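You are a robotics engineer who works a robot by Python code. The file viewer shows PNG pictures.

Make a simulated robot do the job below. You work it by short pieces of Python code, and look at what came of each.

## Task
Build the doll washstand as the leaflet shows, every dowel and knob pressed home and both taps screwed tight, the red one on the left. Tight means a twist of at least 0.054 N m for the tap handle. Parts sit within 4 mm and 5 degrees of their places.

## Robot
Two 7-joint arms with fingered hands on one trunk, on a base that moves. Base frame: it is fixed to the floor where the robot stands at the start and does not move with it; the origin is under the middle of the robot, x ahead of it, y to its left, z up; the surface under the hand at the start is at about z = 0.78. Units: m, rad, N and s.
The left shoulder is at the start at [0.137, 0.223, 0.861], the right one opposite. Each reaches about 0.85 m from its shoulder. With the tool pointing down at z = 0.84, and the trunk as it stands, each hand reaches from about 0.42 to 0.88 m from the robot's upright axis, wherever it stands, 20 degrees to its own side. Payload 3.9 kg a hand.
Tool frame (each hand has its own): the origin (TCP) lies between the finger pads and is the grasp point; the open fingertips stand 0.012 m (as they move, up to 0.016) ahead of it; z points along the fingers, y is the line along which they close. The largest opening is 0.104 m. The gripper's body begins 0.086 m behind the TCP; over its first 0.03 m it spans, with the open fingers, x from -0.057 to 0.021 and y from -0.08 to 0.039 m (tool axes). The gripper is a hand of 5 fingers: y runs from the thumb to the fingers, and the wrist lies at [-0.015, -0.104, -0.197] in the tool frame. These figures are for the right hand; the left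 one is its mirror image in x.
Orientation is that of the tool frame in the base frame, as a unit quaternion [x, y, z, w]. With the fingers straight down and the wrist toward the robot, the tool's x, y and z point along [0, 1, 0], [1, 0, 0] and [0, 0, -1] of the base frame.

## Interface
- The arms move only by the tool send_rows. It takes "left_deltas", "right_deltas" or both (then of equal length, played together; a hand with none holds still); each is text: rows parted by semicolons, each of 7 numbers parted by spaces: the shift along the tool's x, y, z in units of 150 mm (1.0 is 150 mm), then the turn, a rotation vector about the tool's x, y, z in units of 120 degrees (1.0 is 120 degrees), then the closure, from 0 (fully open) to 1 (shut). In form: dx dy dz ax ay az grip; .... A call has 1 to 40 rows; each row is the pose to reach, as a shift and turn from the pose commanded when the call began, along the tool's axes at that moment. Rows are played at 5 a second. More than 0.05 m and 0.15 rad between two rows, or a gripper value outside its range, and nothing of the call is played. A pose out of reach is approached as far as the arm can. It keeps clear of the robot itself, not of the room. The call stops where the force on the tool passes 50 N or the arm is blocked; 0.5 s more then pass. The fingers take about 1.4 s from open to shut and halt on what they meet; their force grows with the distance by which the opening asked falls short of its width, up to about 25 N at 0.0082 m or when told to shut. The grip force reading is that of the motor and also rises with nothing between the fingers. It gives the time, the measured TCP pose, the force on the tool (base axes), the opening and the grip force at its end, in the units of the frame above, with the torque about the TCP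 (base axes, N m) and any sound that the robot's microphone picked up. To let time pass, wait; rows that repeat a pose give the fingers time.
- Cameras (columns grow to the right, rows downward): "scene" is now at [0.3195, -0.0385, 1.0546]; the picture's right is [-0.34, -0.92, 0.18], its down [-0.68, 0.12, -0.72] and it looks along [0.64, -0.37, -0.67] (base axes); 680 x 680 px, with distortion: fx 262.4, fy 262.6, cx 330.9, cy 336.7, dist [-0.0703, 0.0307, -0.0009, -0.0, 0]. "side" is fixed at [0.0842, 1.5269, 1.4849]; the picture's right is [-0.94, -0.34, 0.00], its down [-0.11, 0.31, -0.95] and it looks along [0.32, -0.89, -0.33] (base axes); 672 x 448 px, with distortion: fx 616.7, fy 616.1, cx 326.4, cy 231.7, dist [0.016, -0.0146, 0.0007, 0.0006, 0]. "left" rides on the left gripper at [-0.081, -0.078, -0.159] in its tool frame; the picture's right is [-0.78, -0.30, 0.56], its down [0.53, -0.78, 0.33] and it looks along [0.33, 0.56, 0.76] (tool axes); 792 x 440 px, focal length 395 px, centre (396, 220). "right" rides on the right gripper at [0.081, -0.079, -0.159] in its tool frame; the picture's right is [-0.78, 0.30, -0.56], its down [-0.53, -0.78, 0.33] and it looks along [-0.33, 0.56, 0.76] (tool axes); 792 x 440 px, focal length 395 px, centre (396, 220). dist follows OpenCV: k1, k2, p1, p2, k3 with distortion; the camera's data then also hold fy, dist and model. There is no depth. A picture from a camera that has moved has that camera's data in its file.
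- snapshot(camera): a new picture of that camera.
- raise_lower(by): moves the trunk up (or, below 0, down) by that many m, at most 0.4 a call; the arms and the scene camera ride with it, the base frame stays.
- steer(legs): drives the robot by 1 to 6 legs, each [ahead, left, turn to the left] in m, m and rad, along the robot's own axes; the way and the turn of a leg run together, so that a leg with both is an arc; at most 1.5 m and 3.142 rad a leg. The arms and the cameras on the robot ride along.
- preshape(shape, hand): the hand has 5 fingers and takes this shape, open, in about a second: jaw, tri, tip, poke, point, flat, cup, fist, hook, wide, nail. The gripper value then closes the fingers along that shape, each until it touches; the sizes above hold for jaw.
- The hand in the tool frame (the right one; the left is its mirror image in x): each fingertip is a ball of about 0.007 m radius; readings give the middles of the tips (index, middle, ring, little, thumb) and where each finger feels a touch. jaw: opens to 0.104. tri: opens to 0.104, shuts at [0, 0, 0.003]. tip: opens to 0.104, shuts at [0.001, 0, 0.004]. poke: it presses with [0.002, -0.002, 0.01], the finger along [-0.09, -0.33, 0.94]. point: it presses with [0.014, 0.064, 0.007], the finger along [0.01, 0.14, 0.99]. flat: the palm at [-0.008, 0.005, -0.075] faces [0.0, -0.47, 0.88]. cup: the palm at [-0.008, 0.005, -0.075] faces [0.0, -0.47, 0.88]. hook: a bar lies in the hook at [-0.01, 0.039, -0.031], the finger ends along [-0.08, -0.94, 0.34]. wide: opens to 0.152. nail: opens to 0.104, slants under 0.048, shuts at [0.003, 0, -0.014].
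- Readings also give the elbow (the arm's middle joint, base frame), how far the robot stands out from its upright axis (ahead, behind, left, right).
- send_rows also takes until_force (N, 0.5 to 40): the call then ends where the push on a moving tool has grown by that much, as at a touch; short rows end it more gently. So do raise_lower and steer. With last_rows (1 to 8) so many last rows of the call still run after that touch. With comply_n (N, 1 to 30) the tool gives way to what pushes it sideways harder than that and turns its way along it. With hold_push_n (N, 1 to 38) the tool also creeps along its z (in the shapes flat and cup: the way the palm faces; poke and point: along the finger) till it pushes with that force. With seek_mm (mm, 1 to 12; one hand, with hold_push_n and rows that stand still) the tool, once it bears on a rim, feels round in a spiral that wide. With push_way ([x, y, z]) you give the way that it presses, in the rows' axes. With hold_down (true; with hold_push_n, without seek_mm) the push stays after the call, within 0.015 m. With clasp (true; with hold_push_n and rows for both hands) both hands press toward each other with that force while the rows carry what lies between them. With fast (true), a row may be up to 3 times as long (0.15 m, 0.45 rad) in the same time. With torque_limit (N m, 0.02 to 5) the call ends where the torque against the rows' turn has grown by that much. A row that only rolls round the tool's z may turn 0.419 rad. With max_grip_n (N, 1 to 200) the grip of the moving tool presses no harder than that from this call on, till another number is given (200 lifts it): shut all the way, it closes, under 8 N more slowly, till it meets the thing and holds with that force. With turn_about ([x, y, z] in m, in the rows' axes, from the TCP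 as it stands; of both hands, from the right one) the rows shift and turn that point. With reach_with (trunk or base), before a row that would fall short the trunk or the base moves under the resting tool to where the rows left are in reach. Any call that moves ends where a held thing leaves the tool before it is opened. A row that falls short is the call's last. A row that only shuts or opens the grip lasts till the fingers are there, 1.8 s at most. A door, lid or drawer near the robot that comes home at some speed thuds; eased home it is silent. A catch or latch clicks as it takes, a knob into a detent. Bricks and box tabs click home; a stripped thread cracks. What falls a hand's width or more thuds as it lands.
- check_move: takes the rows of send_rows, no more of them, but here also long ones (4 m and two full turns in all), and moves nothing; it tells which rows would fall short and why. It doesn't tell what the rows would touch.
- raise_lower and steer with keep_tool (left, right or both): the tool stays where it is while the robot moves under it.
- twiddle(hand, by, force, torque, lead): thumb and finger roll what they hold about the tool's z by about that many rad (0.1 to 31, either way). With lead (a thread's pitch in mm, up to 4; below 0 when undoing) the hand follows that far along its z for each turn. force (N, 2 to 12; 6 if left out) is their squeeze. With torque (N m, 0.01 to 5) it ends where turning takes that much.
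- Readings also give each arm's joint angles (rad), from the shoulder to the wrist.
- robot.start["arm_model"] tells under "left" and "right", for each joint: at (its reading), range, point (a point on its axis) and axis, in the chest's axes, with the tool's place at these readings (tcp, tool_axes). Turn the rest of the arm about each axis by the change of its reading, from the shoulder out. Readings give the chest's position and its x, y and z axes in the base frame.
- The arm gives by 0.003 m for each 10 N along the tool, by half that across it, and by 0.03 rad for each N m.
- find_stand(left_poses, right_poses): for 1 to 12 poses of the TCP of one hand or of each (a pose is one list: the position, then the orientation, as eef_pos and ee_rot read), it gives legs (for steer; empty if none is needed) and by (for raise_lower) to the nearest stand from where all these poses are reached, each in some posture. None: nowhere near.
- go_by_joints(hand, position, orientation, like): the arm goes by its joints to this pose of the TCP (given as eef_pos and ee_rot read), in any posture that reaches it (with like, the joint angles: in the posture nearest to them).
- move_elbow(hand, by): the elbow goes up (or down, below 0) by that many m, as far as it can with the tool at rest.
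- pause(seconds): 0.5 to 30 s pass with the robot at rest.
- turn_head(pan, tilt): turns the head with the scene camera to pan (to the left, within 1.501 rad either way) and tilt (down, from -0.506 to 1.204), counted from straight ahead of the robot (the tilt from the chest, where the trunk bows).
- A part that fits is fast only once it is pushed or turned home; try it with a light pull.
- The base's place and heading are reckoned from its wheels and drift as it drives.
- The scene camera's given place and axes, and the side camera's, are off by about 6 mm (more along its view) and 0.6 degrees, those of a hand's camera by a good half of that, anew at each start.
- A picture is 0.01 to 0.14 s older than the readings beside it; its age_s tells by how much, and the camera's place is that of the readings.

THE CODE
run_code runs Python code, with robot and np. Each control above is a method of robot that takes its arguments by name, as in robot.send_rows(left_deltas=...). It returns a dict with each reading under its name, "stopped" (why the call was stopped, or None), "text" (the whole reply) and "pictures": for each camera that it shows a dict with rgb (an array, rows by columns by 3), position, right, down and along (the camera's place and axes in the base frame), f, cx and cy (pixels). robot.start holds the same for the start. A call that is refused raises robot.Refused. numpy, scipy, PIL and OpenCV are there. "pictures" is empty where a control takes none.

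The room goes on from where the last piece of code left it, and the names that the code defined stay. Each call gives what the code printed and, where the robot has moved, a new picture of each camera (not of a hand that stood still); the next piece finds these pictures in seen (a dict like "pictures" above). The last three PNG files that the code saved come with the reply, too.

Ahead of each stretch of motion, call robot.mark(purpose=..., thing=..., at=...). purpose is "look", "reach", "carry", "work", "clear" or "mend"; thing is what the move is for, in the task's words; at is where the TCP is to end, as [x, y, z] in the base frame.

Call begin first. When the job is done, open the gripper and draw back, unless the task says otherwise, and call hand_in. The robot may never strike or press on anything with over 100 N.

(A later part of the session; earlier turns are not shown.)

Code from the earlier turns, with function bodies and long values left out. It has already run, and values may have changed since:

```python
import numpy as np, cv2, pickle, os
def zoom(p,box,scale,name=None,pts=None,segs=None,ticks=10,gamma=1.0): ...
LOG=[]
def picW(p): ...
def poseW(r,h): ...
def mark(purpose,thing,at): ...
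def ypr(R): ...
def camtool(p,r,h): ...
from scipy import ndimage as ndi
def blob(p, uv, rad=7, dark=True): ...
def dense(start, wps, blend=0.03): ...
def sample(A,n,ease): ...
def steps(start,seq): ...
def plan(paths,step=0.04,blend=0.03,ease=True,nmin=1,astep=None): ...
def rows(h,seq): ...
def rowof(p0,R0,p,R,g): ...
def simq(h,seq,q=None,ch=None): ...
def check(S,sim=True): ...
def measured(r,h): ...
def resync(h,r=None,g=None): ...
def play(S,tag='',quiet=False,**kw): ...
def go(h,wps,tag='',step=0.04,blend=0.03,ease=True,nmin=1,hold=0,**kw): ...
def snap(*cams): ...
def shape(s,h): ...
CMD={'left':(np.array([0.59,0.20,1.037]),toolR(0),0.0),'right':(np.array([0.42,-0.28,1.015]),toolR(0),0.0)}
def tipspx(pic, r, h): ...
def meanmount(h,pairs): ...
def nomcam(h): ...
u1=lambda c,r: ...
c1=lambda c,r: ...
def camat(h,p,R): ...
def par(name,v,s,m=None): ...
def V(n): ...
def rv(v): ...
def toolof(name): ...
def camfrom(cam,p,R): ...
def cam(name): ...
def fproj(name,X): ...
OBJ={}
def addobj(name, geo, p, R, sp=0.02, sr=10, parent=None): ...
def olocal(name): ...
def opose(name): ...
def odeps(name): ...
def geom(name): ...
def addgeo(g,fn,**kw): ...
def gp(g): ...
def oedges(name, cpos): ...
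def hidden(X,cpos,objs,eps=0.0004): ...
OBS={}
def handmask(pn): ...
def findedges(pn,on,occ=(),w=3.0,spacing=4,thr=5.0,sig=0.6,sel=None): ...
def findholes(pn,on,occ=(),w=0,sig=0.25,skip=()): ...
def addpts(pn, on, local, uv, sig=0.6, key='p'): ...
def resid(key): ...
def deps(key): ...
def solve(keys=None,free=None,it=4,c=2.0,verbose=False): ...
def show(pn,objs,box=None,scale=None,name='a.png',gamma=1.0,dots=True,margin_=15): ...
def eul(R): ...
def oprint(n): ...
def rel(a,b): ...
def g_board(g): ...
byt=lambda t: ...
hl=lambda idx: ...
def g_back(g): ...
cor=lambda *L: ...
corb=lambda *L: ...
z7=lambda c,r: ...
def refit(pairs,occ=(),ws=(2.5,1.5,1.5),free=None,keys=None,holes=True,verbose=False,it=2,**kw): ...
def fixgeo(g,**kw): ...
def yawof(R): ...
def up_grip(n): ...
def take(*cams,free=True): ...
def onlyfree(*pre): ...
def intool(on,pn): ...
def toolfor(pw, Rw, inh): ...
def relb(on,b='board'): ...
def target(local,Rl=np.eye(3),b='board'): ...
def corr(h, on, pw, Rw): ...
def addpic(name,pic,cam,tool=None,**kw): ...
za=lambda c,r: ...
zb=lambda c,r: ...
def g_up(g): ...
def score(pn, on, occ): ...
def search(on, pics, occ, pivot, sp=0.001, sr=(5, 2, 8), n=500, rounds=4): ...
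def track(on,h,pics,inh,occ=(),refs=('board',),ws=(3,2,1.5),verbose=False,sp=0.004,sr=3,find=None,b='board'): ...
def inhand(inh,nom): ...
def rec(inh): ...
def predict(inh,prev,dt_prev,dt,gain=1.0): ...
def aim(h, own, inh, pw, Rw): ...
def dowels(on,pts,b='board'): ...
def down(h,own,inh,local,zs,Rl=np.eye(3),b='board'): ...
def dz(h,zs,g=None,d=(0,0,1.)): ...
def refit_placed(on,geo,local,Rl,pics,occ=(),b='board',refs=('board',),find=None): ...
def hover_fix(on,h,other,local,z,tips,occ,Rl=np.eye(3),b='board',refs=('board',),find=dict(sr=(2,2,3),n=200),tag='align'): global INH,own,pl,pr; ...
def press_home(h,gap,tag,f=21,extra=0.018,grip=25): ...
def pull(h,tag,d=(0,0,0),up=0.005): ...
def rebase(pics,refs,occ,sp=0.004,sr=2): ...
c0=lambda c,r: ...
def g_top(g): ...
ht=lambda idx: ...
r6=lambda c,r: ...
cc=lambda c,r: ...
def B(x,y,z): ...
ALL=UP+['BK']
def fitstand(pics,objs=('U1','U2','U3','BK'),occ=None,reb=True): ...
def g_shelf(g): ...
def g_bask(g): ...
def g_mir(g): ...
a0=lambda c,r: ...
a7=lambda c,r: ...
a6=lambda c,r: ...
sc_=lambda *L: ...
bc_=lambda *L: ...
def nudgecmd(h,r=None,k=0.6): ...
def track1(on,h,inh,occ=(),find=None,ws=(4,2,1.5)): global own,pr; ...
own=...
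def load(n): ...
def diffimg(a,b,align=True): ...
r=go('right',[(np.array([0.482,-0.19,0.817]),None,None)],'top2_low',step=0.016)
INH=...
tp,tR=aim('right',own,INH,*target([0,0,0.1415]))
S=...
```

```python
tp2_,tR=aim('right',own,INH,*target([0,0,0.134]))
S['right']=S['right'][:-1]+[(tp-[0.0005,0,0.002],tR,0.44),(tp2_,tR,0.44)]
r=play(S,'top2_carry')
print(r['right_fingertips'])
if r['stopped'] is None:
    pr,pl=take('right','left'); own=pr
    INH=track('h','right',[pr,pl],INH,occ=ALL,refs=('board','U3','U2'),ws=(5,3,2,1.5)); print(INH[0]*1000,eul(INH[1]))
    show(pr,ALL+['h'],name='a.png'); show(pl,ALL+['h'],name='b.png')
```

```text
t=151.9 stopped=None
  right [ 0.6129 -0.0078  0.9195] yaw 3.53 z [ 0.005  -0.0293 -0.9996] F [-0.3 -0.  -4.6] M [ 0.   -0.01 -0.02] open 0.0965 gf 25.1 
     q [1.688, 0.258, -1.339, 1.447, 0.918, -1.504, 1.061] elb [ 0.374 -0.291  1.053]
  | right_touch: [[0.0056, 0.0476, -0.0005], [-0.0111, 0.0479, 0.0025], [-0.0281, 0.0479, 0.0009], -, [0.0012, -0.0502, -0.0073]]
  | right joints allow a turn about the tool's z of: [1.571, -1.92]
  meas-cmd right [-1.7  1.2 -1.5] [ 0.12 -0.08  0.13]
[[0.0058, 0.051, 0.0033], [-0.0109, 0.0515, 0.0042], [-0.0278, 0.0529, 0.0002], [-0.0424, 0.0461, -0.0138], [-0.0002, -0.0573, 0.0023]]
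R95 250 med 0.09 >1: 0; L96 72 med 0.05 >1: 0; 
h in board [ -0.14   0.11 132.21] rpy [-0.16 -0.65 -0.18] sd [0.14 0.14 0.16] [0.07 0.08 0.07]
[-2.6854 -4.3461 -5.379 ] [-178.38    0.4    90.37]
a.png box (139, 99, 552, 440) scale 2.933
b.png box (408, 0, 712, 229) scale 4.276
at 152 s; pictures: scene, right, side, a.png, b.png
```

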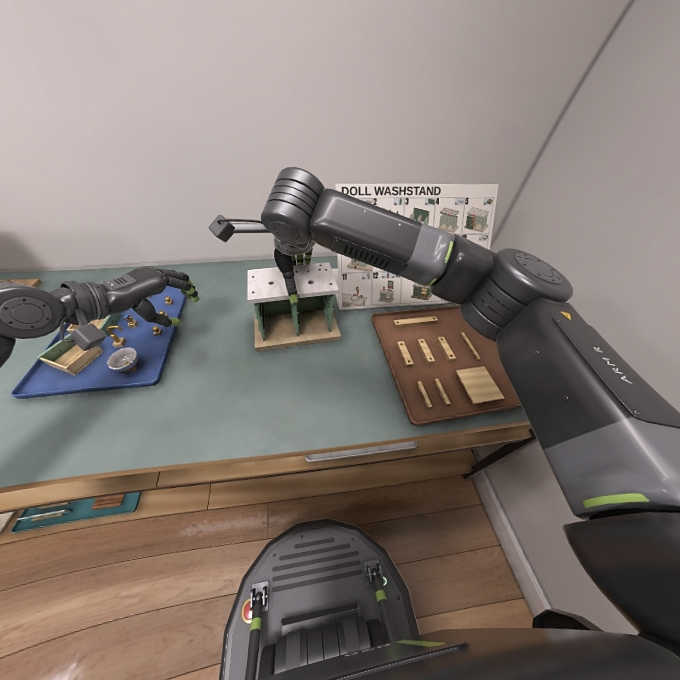

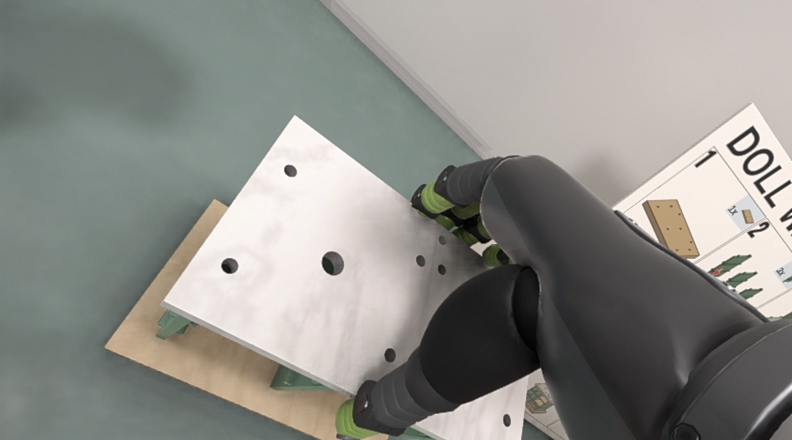

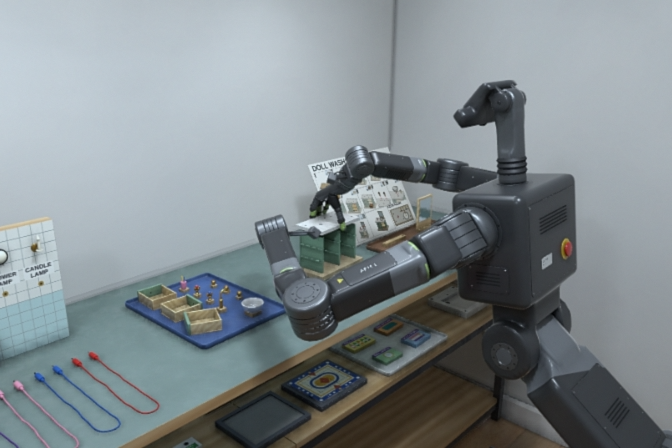

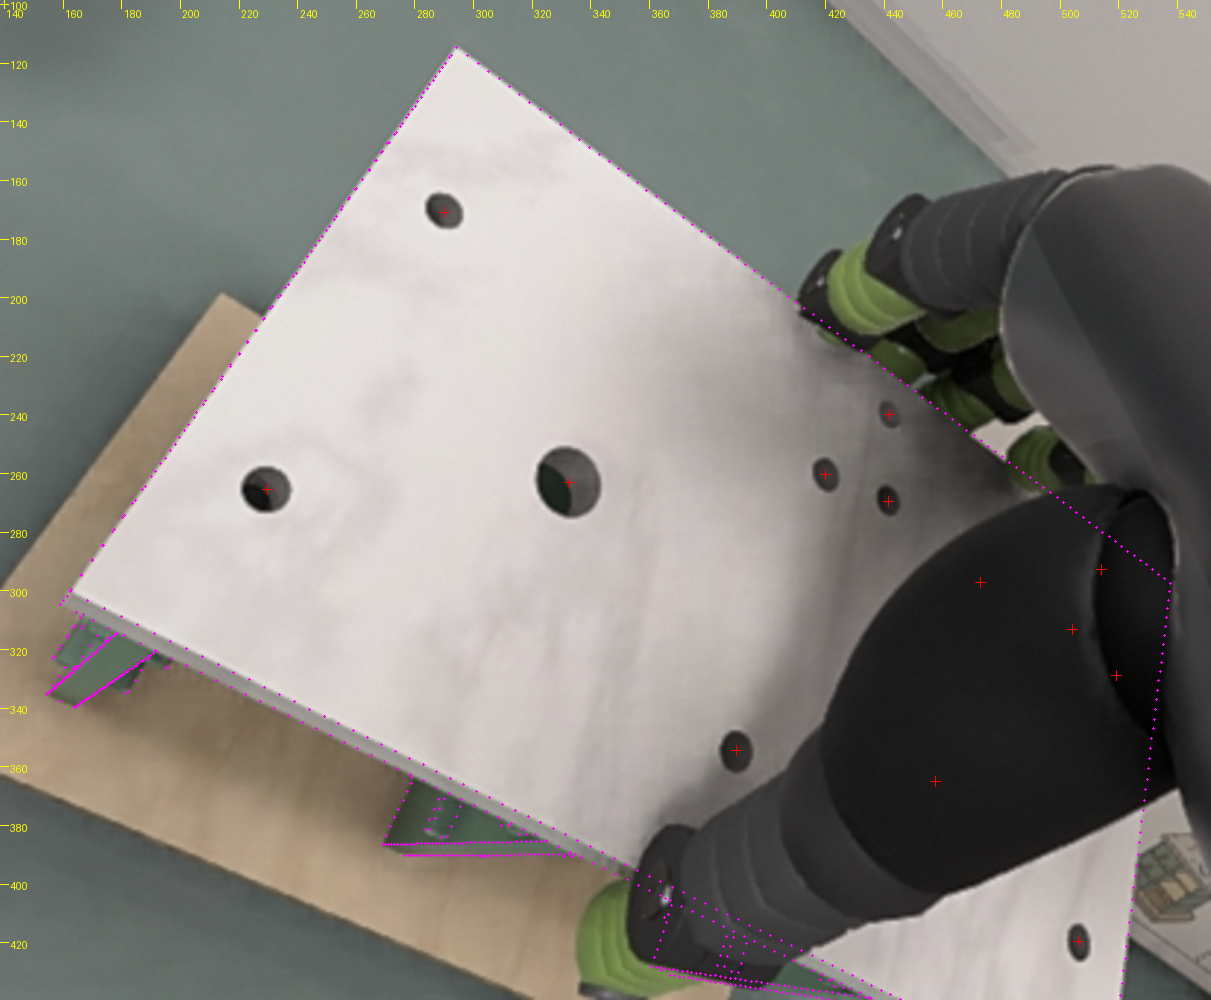

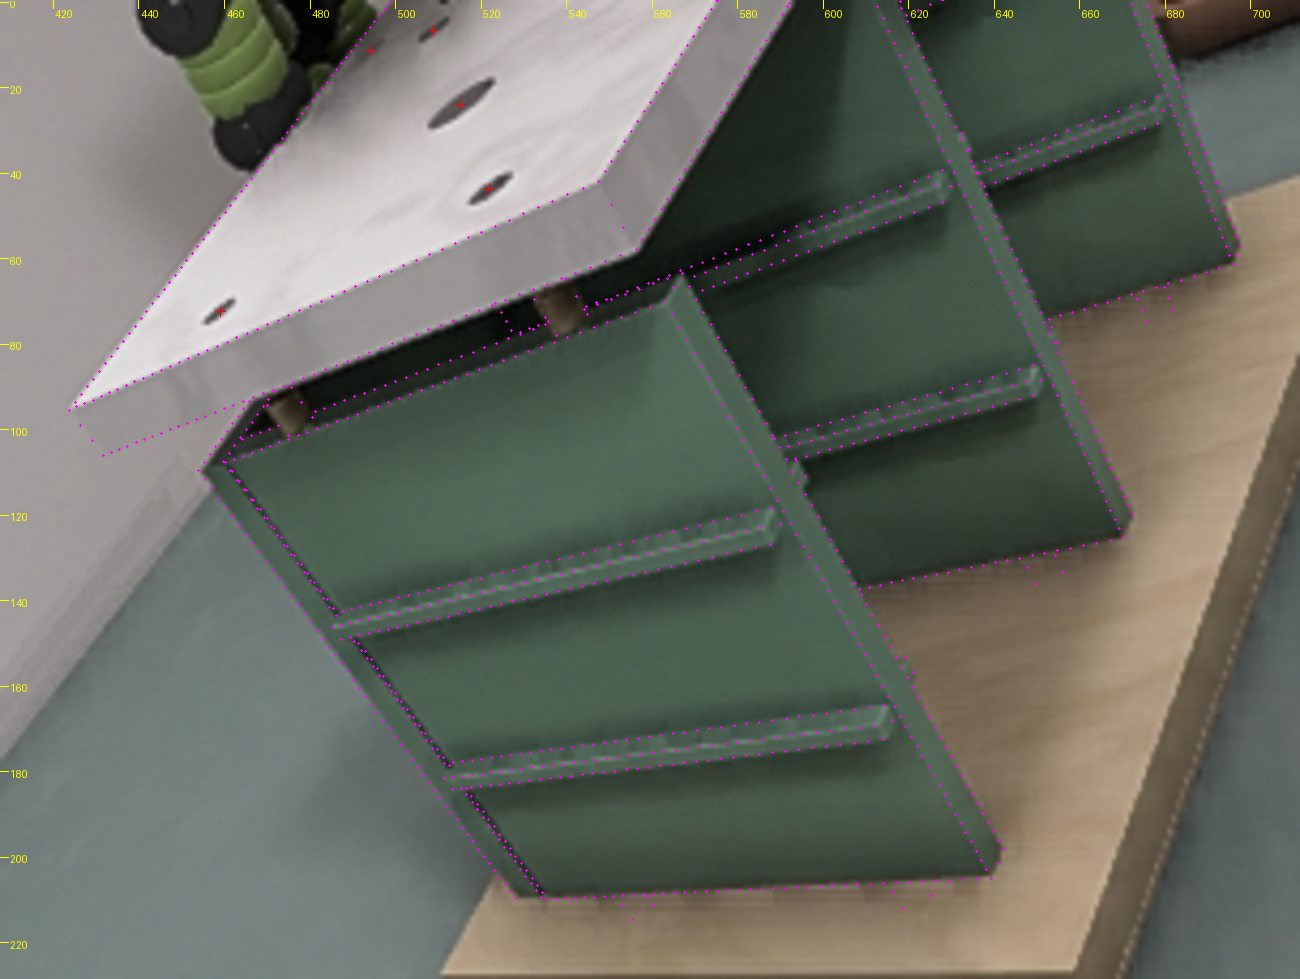

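```python
r=play(down('right',own,INH,(0,0),[0.1305,0.1285,0.127,0.125,0.123,0.121,0.119]),'top2_in',until_force=8)
print(r['right_fingertips'])
pr,pl=take('right','left'); own=pr
INH=track('h','right',[pr,pl],INH,occ=ALL,refs=('board','U3','U2'),ws=(5,3,2,1.5)); print(INH[0]*1000,eul(INH[1]))
HP=[(x*0.025,y*0.078,-0.010) for y in (1,0,-1) for x in (-1,1)]
print(dowels('h',HP))
show(pl,ALL+['h'],name='b.png')
```

```text
t=153.8 stopped=None
  right [ 0.6145 -0.0072  0.908 ] yaw 3.52 z [-0.0077 -0.0307 -0.9995] F [ 0.1 -0.3 -2.8] M [0.05 0.05 0.05] open 0.0965 gf 25.0 
     q [1.667, 0.258, -1.342, 1.44, 0.913, -1.492, 1.056] elb [ 0.372 -0.291  1.049]
  | right_touch: [[0.0054, 0.0483, -0.0005], [-0.0108, 0.048, 0.0022], [-0.0278, 0.0479, 0.0012], -, [0.0005, -0.0506, -0.0078]]
  | right joints allow a turn about the tool's z of: [1.571, -1.745]
  meas-cmd right [-0.2  1.8  0.3] [-0.08 -0.01 -0.06]
[[0.0058, 0.051, 0.0033], [-0.0109, 0.0515, 0.0042], [-0.0278, 0.0529, 0.0002], [-0.0435, 0.0473, -0.0137], [-0.0002, -0.0573, 0.0023]]
R97 251 med 0.07 >1: 0; L98 107 med 0.20 >1: 2; 
h in board [ -0.03   0.26 120.28] rpy [-0.37  0.15 -0.21] sd [0.13 0.13 0.15] [0.07 0.07 0.06]
[-2.6097 -4.3824 -5.6452] [-178.61    0.3    90.57]
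[[-24.76  78.29 109.85]
 [ 25.24  78.1  109.72]
 [-25.05   0.29 110.35]
 [ 24.95   0.11 110.22]
 [-25.34 -77.7  110.85]
 [ 24.66 -77.89 110.72]]
b.png box (419, 0, 712, 229) scale 4.367
at 154 s; pictures: scene, right, side, b.png
```

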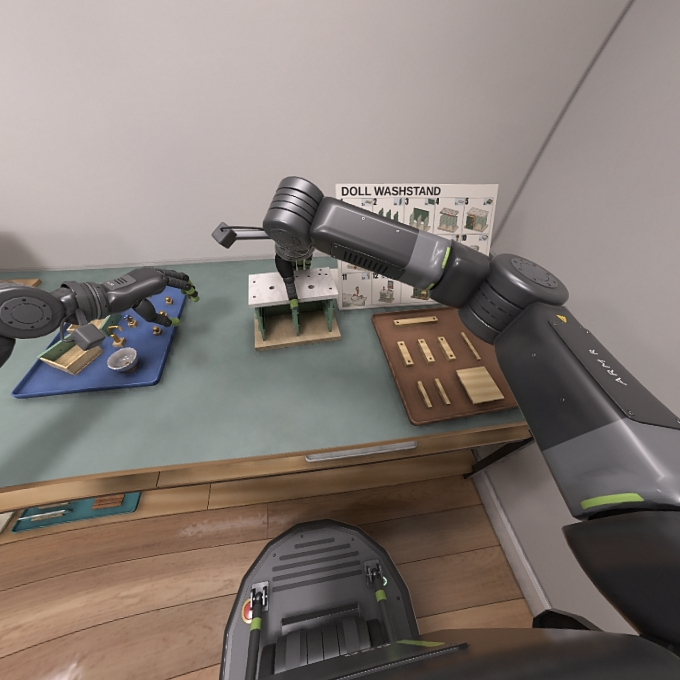

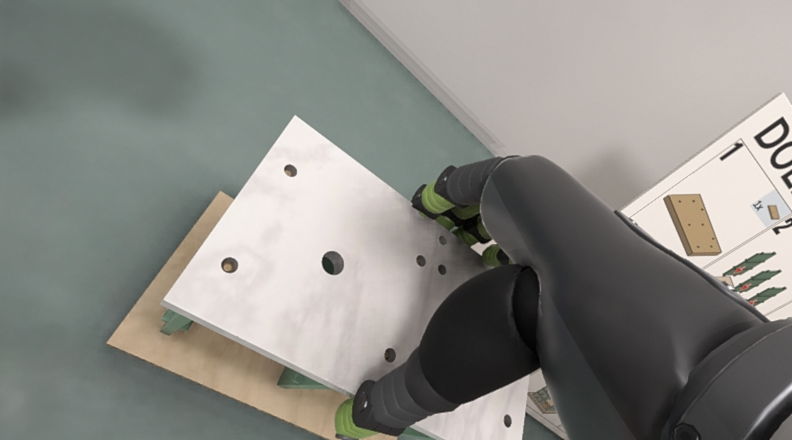

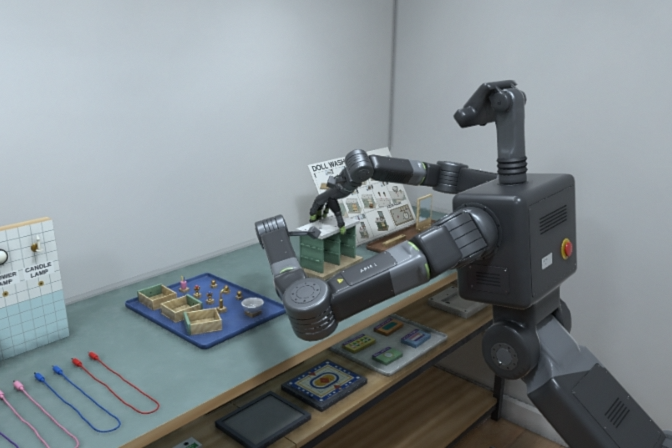

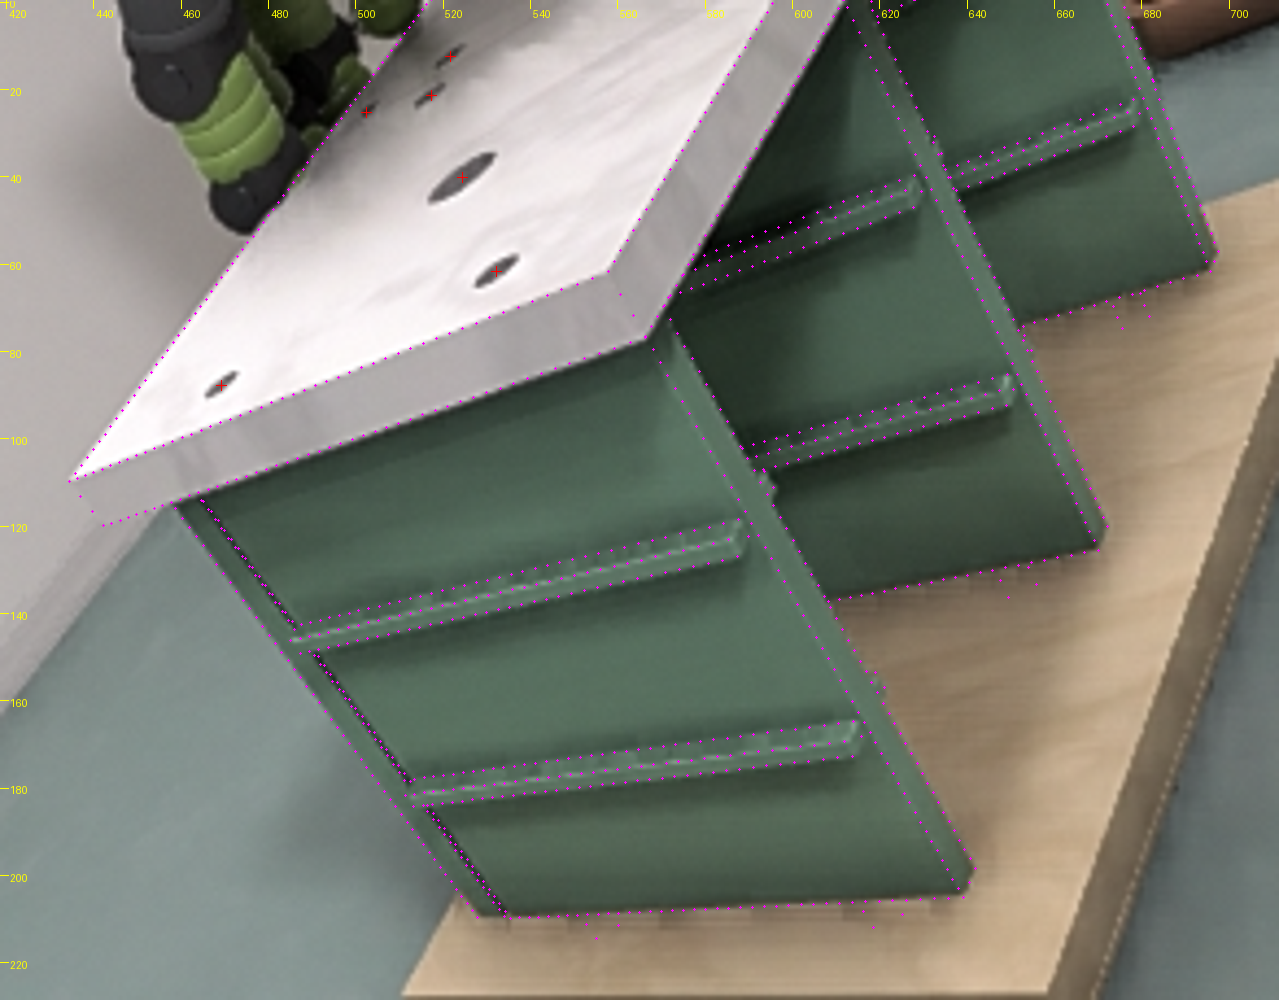

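```python
mark('work','marble top',CMD['right'][0]-[0,0,0.002])
r=press_home('right',0.001,'top2_press',f=26,extra=0.02)
print(r['right_fingertips'])
pr,pl=take('right','left'); own=pr
p_,R_=opose('h'); inh0=(toolof(pr)[1].T@(p_-toolof(pr)[0]),toolof(pr)[1].T@R_)
INH=track('h','right',[pr,pl],inh0,occ=ALL,refs=('board','U3','U2'),ws=(5,3,2,1.5)); print(INH[0]*1000,eul(INH[1]))
print(dowels('h',HP))
for t in ['u1_press','u1_press2','u2_press','u3_press','bk_press']:
    r_=byt(t); print(t,r_['stopped'],r_['right_contact_force'],[l for l in r_['text'].split('\n') if 'heard' in l])
```

```text
t=156.1 stopped=stopped in row 8 (right hand): the force on the tool changed by as much as was asked; the commanded pose now lies on the row's line, as far along as the tool got
  right [ 0.6132 -0.0072  0.9057] yaw 3.69 z [-0.0006 -0.0233 -0.9997] F [-2.1 -0.3  1.7] M [ 0.03 -0.07  0.07] open 0.0968 gf 24.6 
     q [1.655, 0.26, -1.335, 1.445, 0.897, -1.487, 1.059] elb [ 0.374 -0.289  1.044]
  | right_touch: [[0.0052, 0.0488, -0.0018], [-0.0115, 0.0494, -0.0007], [-0.0268, 0.0489, 0.0009], [-0.0426, 0.0467, -0.0095], [0.0013, -0.0493, -0.0106]]
  | right joints allow a turn about the tool's z of: [1.571, -1.92]
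  | stopped in row 8 (right hand): the force on the tool changed by as much as was asked; the commanded pose now lies on the row's line, as far along as the tool got
  meas-cmd right [0. 0. 0.] [0. 0. 0.]
[[0.0052, 0.0525, 0.0036], [-0.0109, 0.0515, 0.0042], [-0.0271, 0.0542, 0.0009], [-0.0435, 0.0473, -0.0137], [0.0003, -0.0549, 0.0029]]
R99 250 med 0.09 >1: 0; L100 93 med 0.22 >1: 0; 
h in board [  0.96   0.86 120.22] rpy [-0.18  0.12  0.07] sd [0.13 0.14 0.17] [0.07 0.08 0.07]
[-2.8835 -3.4881 -7.462 ] [-178.72   -0.11   90.42]
[[-24.16  78.79 110.03]
 [ 25.84  78.85 109.92]
 [-24.07   0.79 110.27]
 [ 25.93   0.85 110.17]
 [-23.97 -77.2  110.51]
 [ 26.03 -77.15 110.41]]
u1_press None [-0.6, 0.3, 9.1] ['heard: snap']
u1_press2 None [0.2, 0.4, 20.2] []
u2_press stopped in row 10 (right hand): the force on the tool changed by as much as was asked; the commanded pose now lies on the row's line, as far along as the tool got [2.3, -0.1, 3.3] ['heard: snap']
u3_press stopped in row 11 (right hand): the force on the tool changed by as much as was asked; the commanded pose now lies on the row's line, as far along as the tool got [1.1, -1.0, 2.5] ['heard: snap']
bk_press stopped in row 12 (right hand): the force on the tool changed by as much as was asked; the commanded pose now lies on the row's line, as far along as the tool got [0.0, 2.3, 2.5] ['heard: snap']
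at 156 s; pictures: scene, side
```

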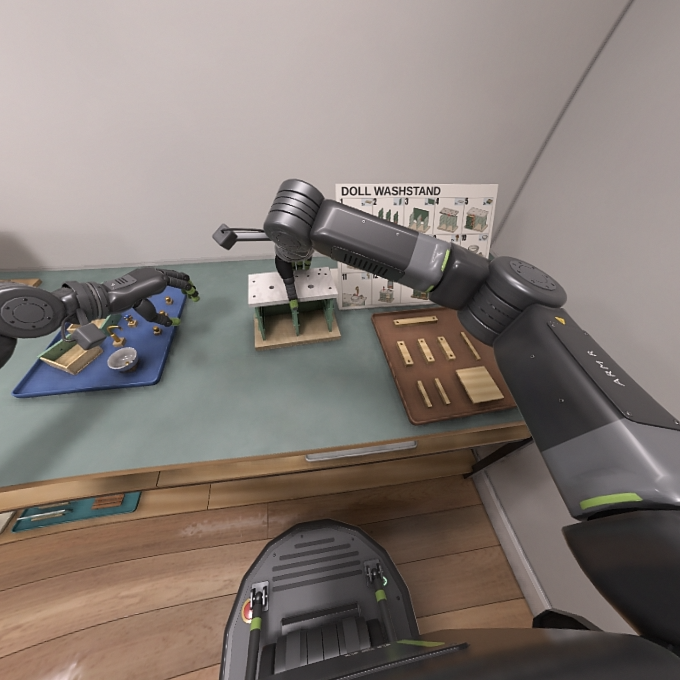

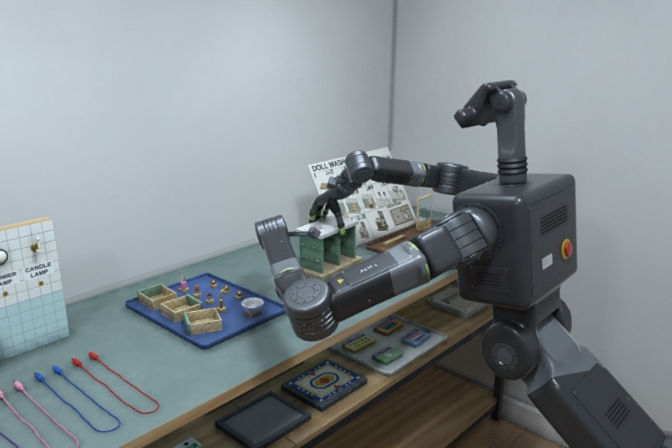

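```python
for r_ in LOG:
    if r_['tag'] in ['u1_align5','u1_in','u1_press','u1_press2','u1_pull','align','u2_in','u2_press','u2_pull','u3_in','u3_press','u3_pull','bk_in','bk_press','bk_pull','top2_in','top2_press']:
        print(r_['tag'],r_['clock'],'z %.4f'%poseW(r_,'right')[0][2],'cmd %.4f'%r_['cmd']['right'][0][2],r_['right_contact_force'],(r_['stopped'] or '')[:20],[l for l in r_['text'].split('\n') if 'heard' in l])
rebase([pr,pl],['board'],ALL+['h'])
refit([(p,o) for p in (pr,pl) for o in ['h','board','U1','U2','U3']],occ=ALL+['h'],ws=(2,1.5),free=['obj:h','obj:board','pic:'+pr,'pic:'+pl]); relb('h'); print(dowels('h',HP))
zoom(cam(pr),(150,100,420,400),4,'a.png'); zoom(cam(pl),(420,0,712,140),4.5,'b.png',gamma=0.6)
```

```text
u1_align5 50.1 z 0.9004 cmd 0.9005 [0.1, -0.7, 0.1]  []
u1_in 51.7 z 0.8957 cmd 0.8957 [-0.1, 0.3, -0.7] stopped in row 6 (ri []
u1_press 53.9 z 0.8879 cmd 0.8817 [-0.6, 0.3, 9.1]  ['heard: snap']
u1_press2 55.4 z 0.8875 cmd 0.8717 [0.2, 0.4, 20.2]  []
u1_pull 56.6 z 0.8908 cmd 0.8922 [0.0, 0.7, -4.4]  []
align 69.4 z 0.9000 cmd 0.9005 [-0.4, -0.3, -0.5]  []
u2_in 71.2 z 0.8964 cmd 0.8964 [0.7, -0.4, 0.7] stopped in row 5 (ri []
u2_press 73.8 z 0.8870 cmd 0.8870 [2.3, -0.1, 3.3] stopped in row 10 (r ['heard: snap']
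u2_pull 74.6 z 0.8897 cmd 0.8925 [1.5, 0.2, -6.9]  []
align 87.7 z 0.8996 cmd 0.8995 [0.6, 0.7, -0.9]  []
u3_in 89.2 z 0.8962 cmd 0.8962 [-0.7, -0.3, -1.3] stopped in row 5 (ri []
u3_press 91.9 z 0.8862 cmd 0.8862 [1.1, -1.0, 2.5] stopped in row 11 (r ['heard: snap']
u3_pull 92.5 z 0.8877 cmd 0.8897 [2.2, -0.5, -3.3]  []
align 108.3 z 0.8987 cmd 0.8991 [1.0, -0.2, 0.1]  []
bk_in 109.7 z 0.8969 cmd 0.8969 [0.6, -0.1, -0.9] stopped in row 4 (ri []
bk_press 112.6 z 0.8856 cmd 0.8856 [0.0, 2.3, 2.5] stopped in row 12 (r ['heard: snap']
bk_pull 113.4 z 0.8870 cmd 0.8891 [3.4, 0.9, -2.5]  []
top2_in 153.8 z 0.9080 cmd 0.9077 [0.0, -0.3, -2.8]  []
top2_press 156.1 z 0.9057 cmd 0.9057 [-2.1, 0.5, 1.7] stopped in row 8 (ri []
board [609.7 -10.9 793.2] rpy [0.01 0.   3.17] sd [0.69 0.59 0.44] [0.03 0.03 0.1 ]
h in board [  0.78   0.98 120.26] rpy [-0.18  0.08  0.15] sd [0.58 0.56 0.39] [0.08 0.08 0.09]
[[-24.44  78.88 110.04]
 [ 25.56  79.01 109.97]
 [-24.24   0.88 110.29]
 [ 25.76   1.01 110.22]
 [-24.04 -77.12 110.54]
 [ 25.96 -76.99 110.47]]
at 156 s; pictures: a.png, b.png
```

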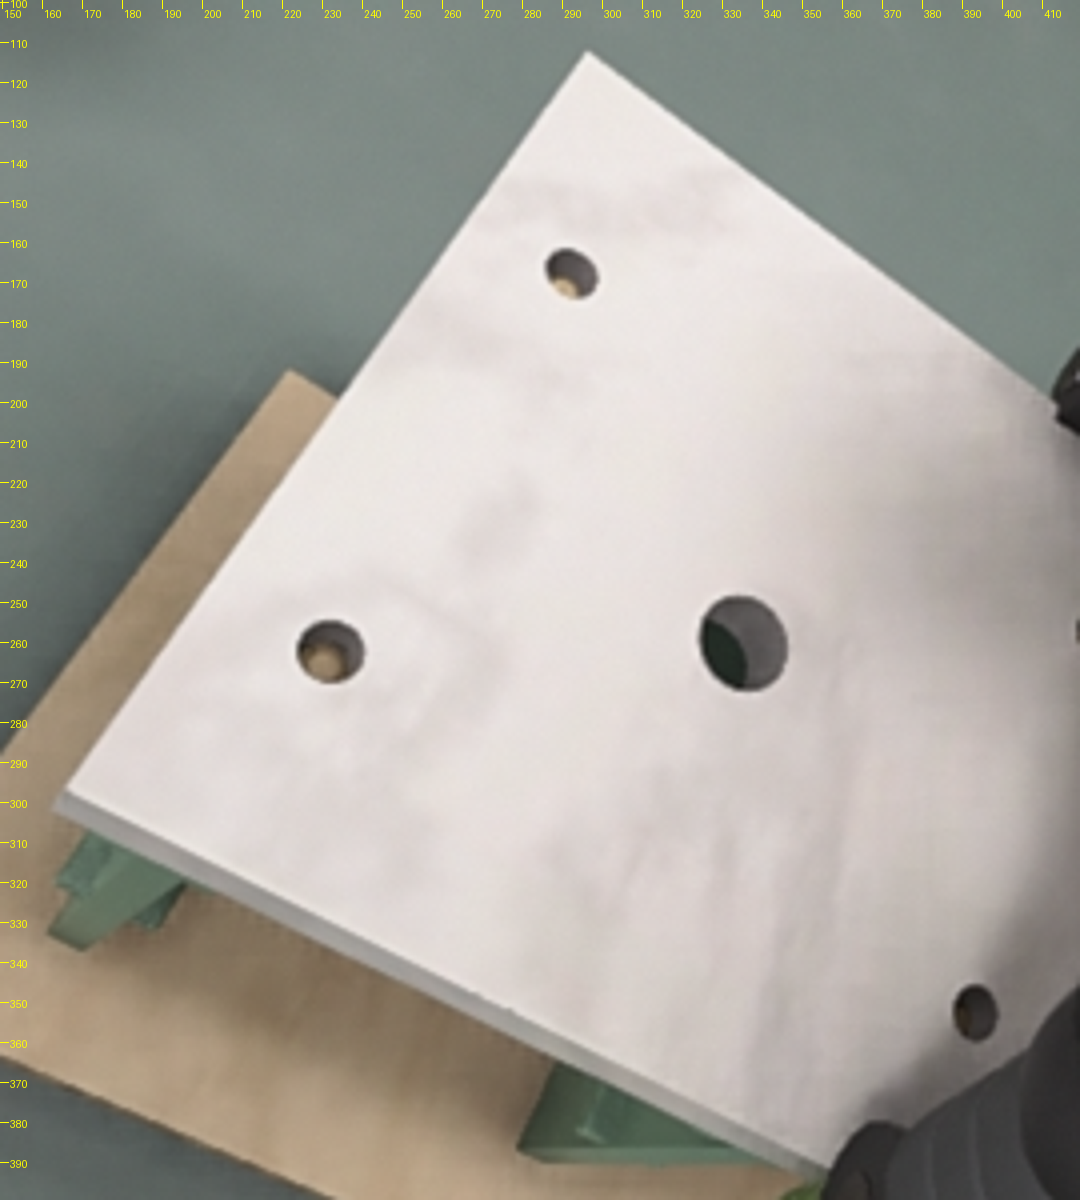

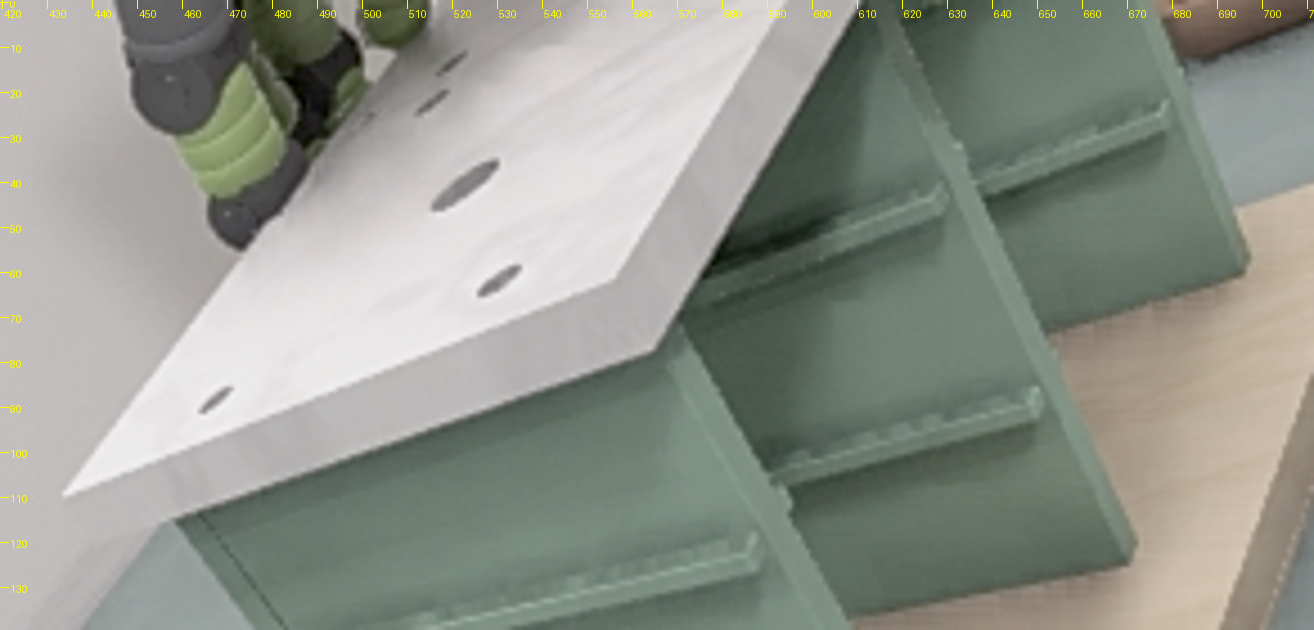

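```python
def holediam(pn,X,n,rmax=0.0055):
    c=cam(pn); n=np.array(n,float); e1=np.cross(n,[0.2,0.9,0.1]); e1/=np.linalg.norm(e1); e2=np.cross(n,e1)
    rs=np.arange(0,rmax,0.00005); out=[]
    g=c['rgb'].astype(np.float32).mean(2)
    for t in np.linspace(0,np.pi,12,endpoint=False):
        dd=0
        for s in (1,-1):
            P_=X+s*rs[:,None]*(np.cos(t)*e1+np.sin(t)*e2); uv=fproj(pn,P_).astype(np.float32)
            v=cv2.remap(g,uv[None,:,0],uv[None,:,1],cv2.INTER_CUBIC)[0]; gr=np.gradient(ndi.gaussian_filter1d(v,2)); gr[:25]=0
            dd+=rs[np.argmax(gr)]
        out.append(dd)
    return np.median(out)*1000
pT,RT=opose('tp2')
for i,(h,r_) in enumerate(geom('tp2')['holes']):
    X=pT+RT@np.array(h); uv=fproj('R89',X)
    if 0<uv[0]<792 and 0<uv[1]<440 and not handmask('R89')[int(uv[1]),int(uv[0])]: print('top',np.round(np.array(h)*1000),'%.2f'%holediam('R89',X,[0,0,1],0.0055 if r_<0.004 else 0.009))
for k in OBS:
    if k[2]=='h' and OBJ.get(k[1],{}).get('geo')=='board' and k[0] in ('R16','R18','R20','R22','L7','R14','R24'):
        p_,R_=opose(k[1]); print(k,[(int(i),round(holediam(k[0],p_+R_@np.array(geom(k[1])['holes'][i][0]),[0,0,1]),2)) for i in OBS[k]['idx']])
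print(gp('up'))
zoom(cam('L17'),(400,0,792,260),3.4,'a.png'); zoom(cam('L87'),(440,0,640,120),6,'b.png')
```

```text
top [-25.  78.   0.] 5.77
top [25. 78.  0.] 5.77
top [-25.   0.   0.] 5.75
top [25.  0.  0.] 5.65
top [ 25. -78.   0.] 5.72
top [-2. 42.  0.] 10.65
top [ 28. -14.   0.] 5.28
top [ 25. -39.   0.] 4.88
top [ 28. -64.   0.] 5.15
top [44. -9.  0.] 5.03
top [ 44. -69.   0.] 4.90
('L7', 'board_1', 'h') [(0, np.float64(5.1)), (1, np.float64(5.1)), (2, np.float64(5.12)), (3, np.float64(4.9)), (4, np.float64(5.05)), (5, np.float64(5.22)), (6, np.float64(4.85)), (7, np.float64(4.82))]
('R14', 'board_1', 'h') [(0, np.float64(4.55)), (1, np.float64(4.48)), (2, np.float64(4.82)), (3, np.float64(4.78)), (6, np.float64(4.6))]
('R16', 'board_1', 'h') [(0, np.float64(4.58)), (1, np.float64(4.42)), (2, np.float64(4.78)), (3, np.float64(4.72)), (4, np.float64(5.12)), (6, np.float64(4.55))]
('R18', 'board_1', 'h') [(0, np.float64(4.5)), (1, np.float64(4.4)), (2, np.float64(4.65)), (5, np.float64(4.95)), (6, np.float64(4.28))]
('R20', 'board_1', 'h') [(0, np.float64(4.4)), (1, np.float64(4.12)), (2, np.float64(4.73)), (5, np.float64(4.85)), (6, np.float64(4.23))]
('R22', 'board_1', 'h') [(0, np.float64(4.4)), (1, np.float64(4.8)), (2, np.float64(4.9)), (3, np.float64(4.5)), (6, np.float64(4.55))]
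('R24', 'board_1', 'h') [(0, np.float64(4.52)), (1, np.float64(4.15)), (2, np.float64(4.62)), (3, np.float64(4.5)), (6, np.float64(4.42))]
{'w': 80.0, 't': 6.0, 'h': 109.62, 'r': 4.01, 'z1': 37.68, 'z2': 75.5, 'rt': 2.96, 'rl': 38.68, 'a': 25.0, 'dl': 10.0, 'rd': 2.24}
at 156 s; pictures: a.png, b.png
```

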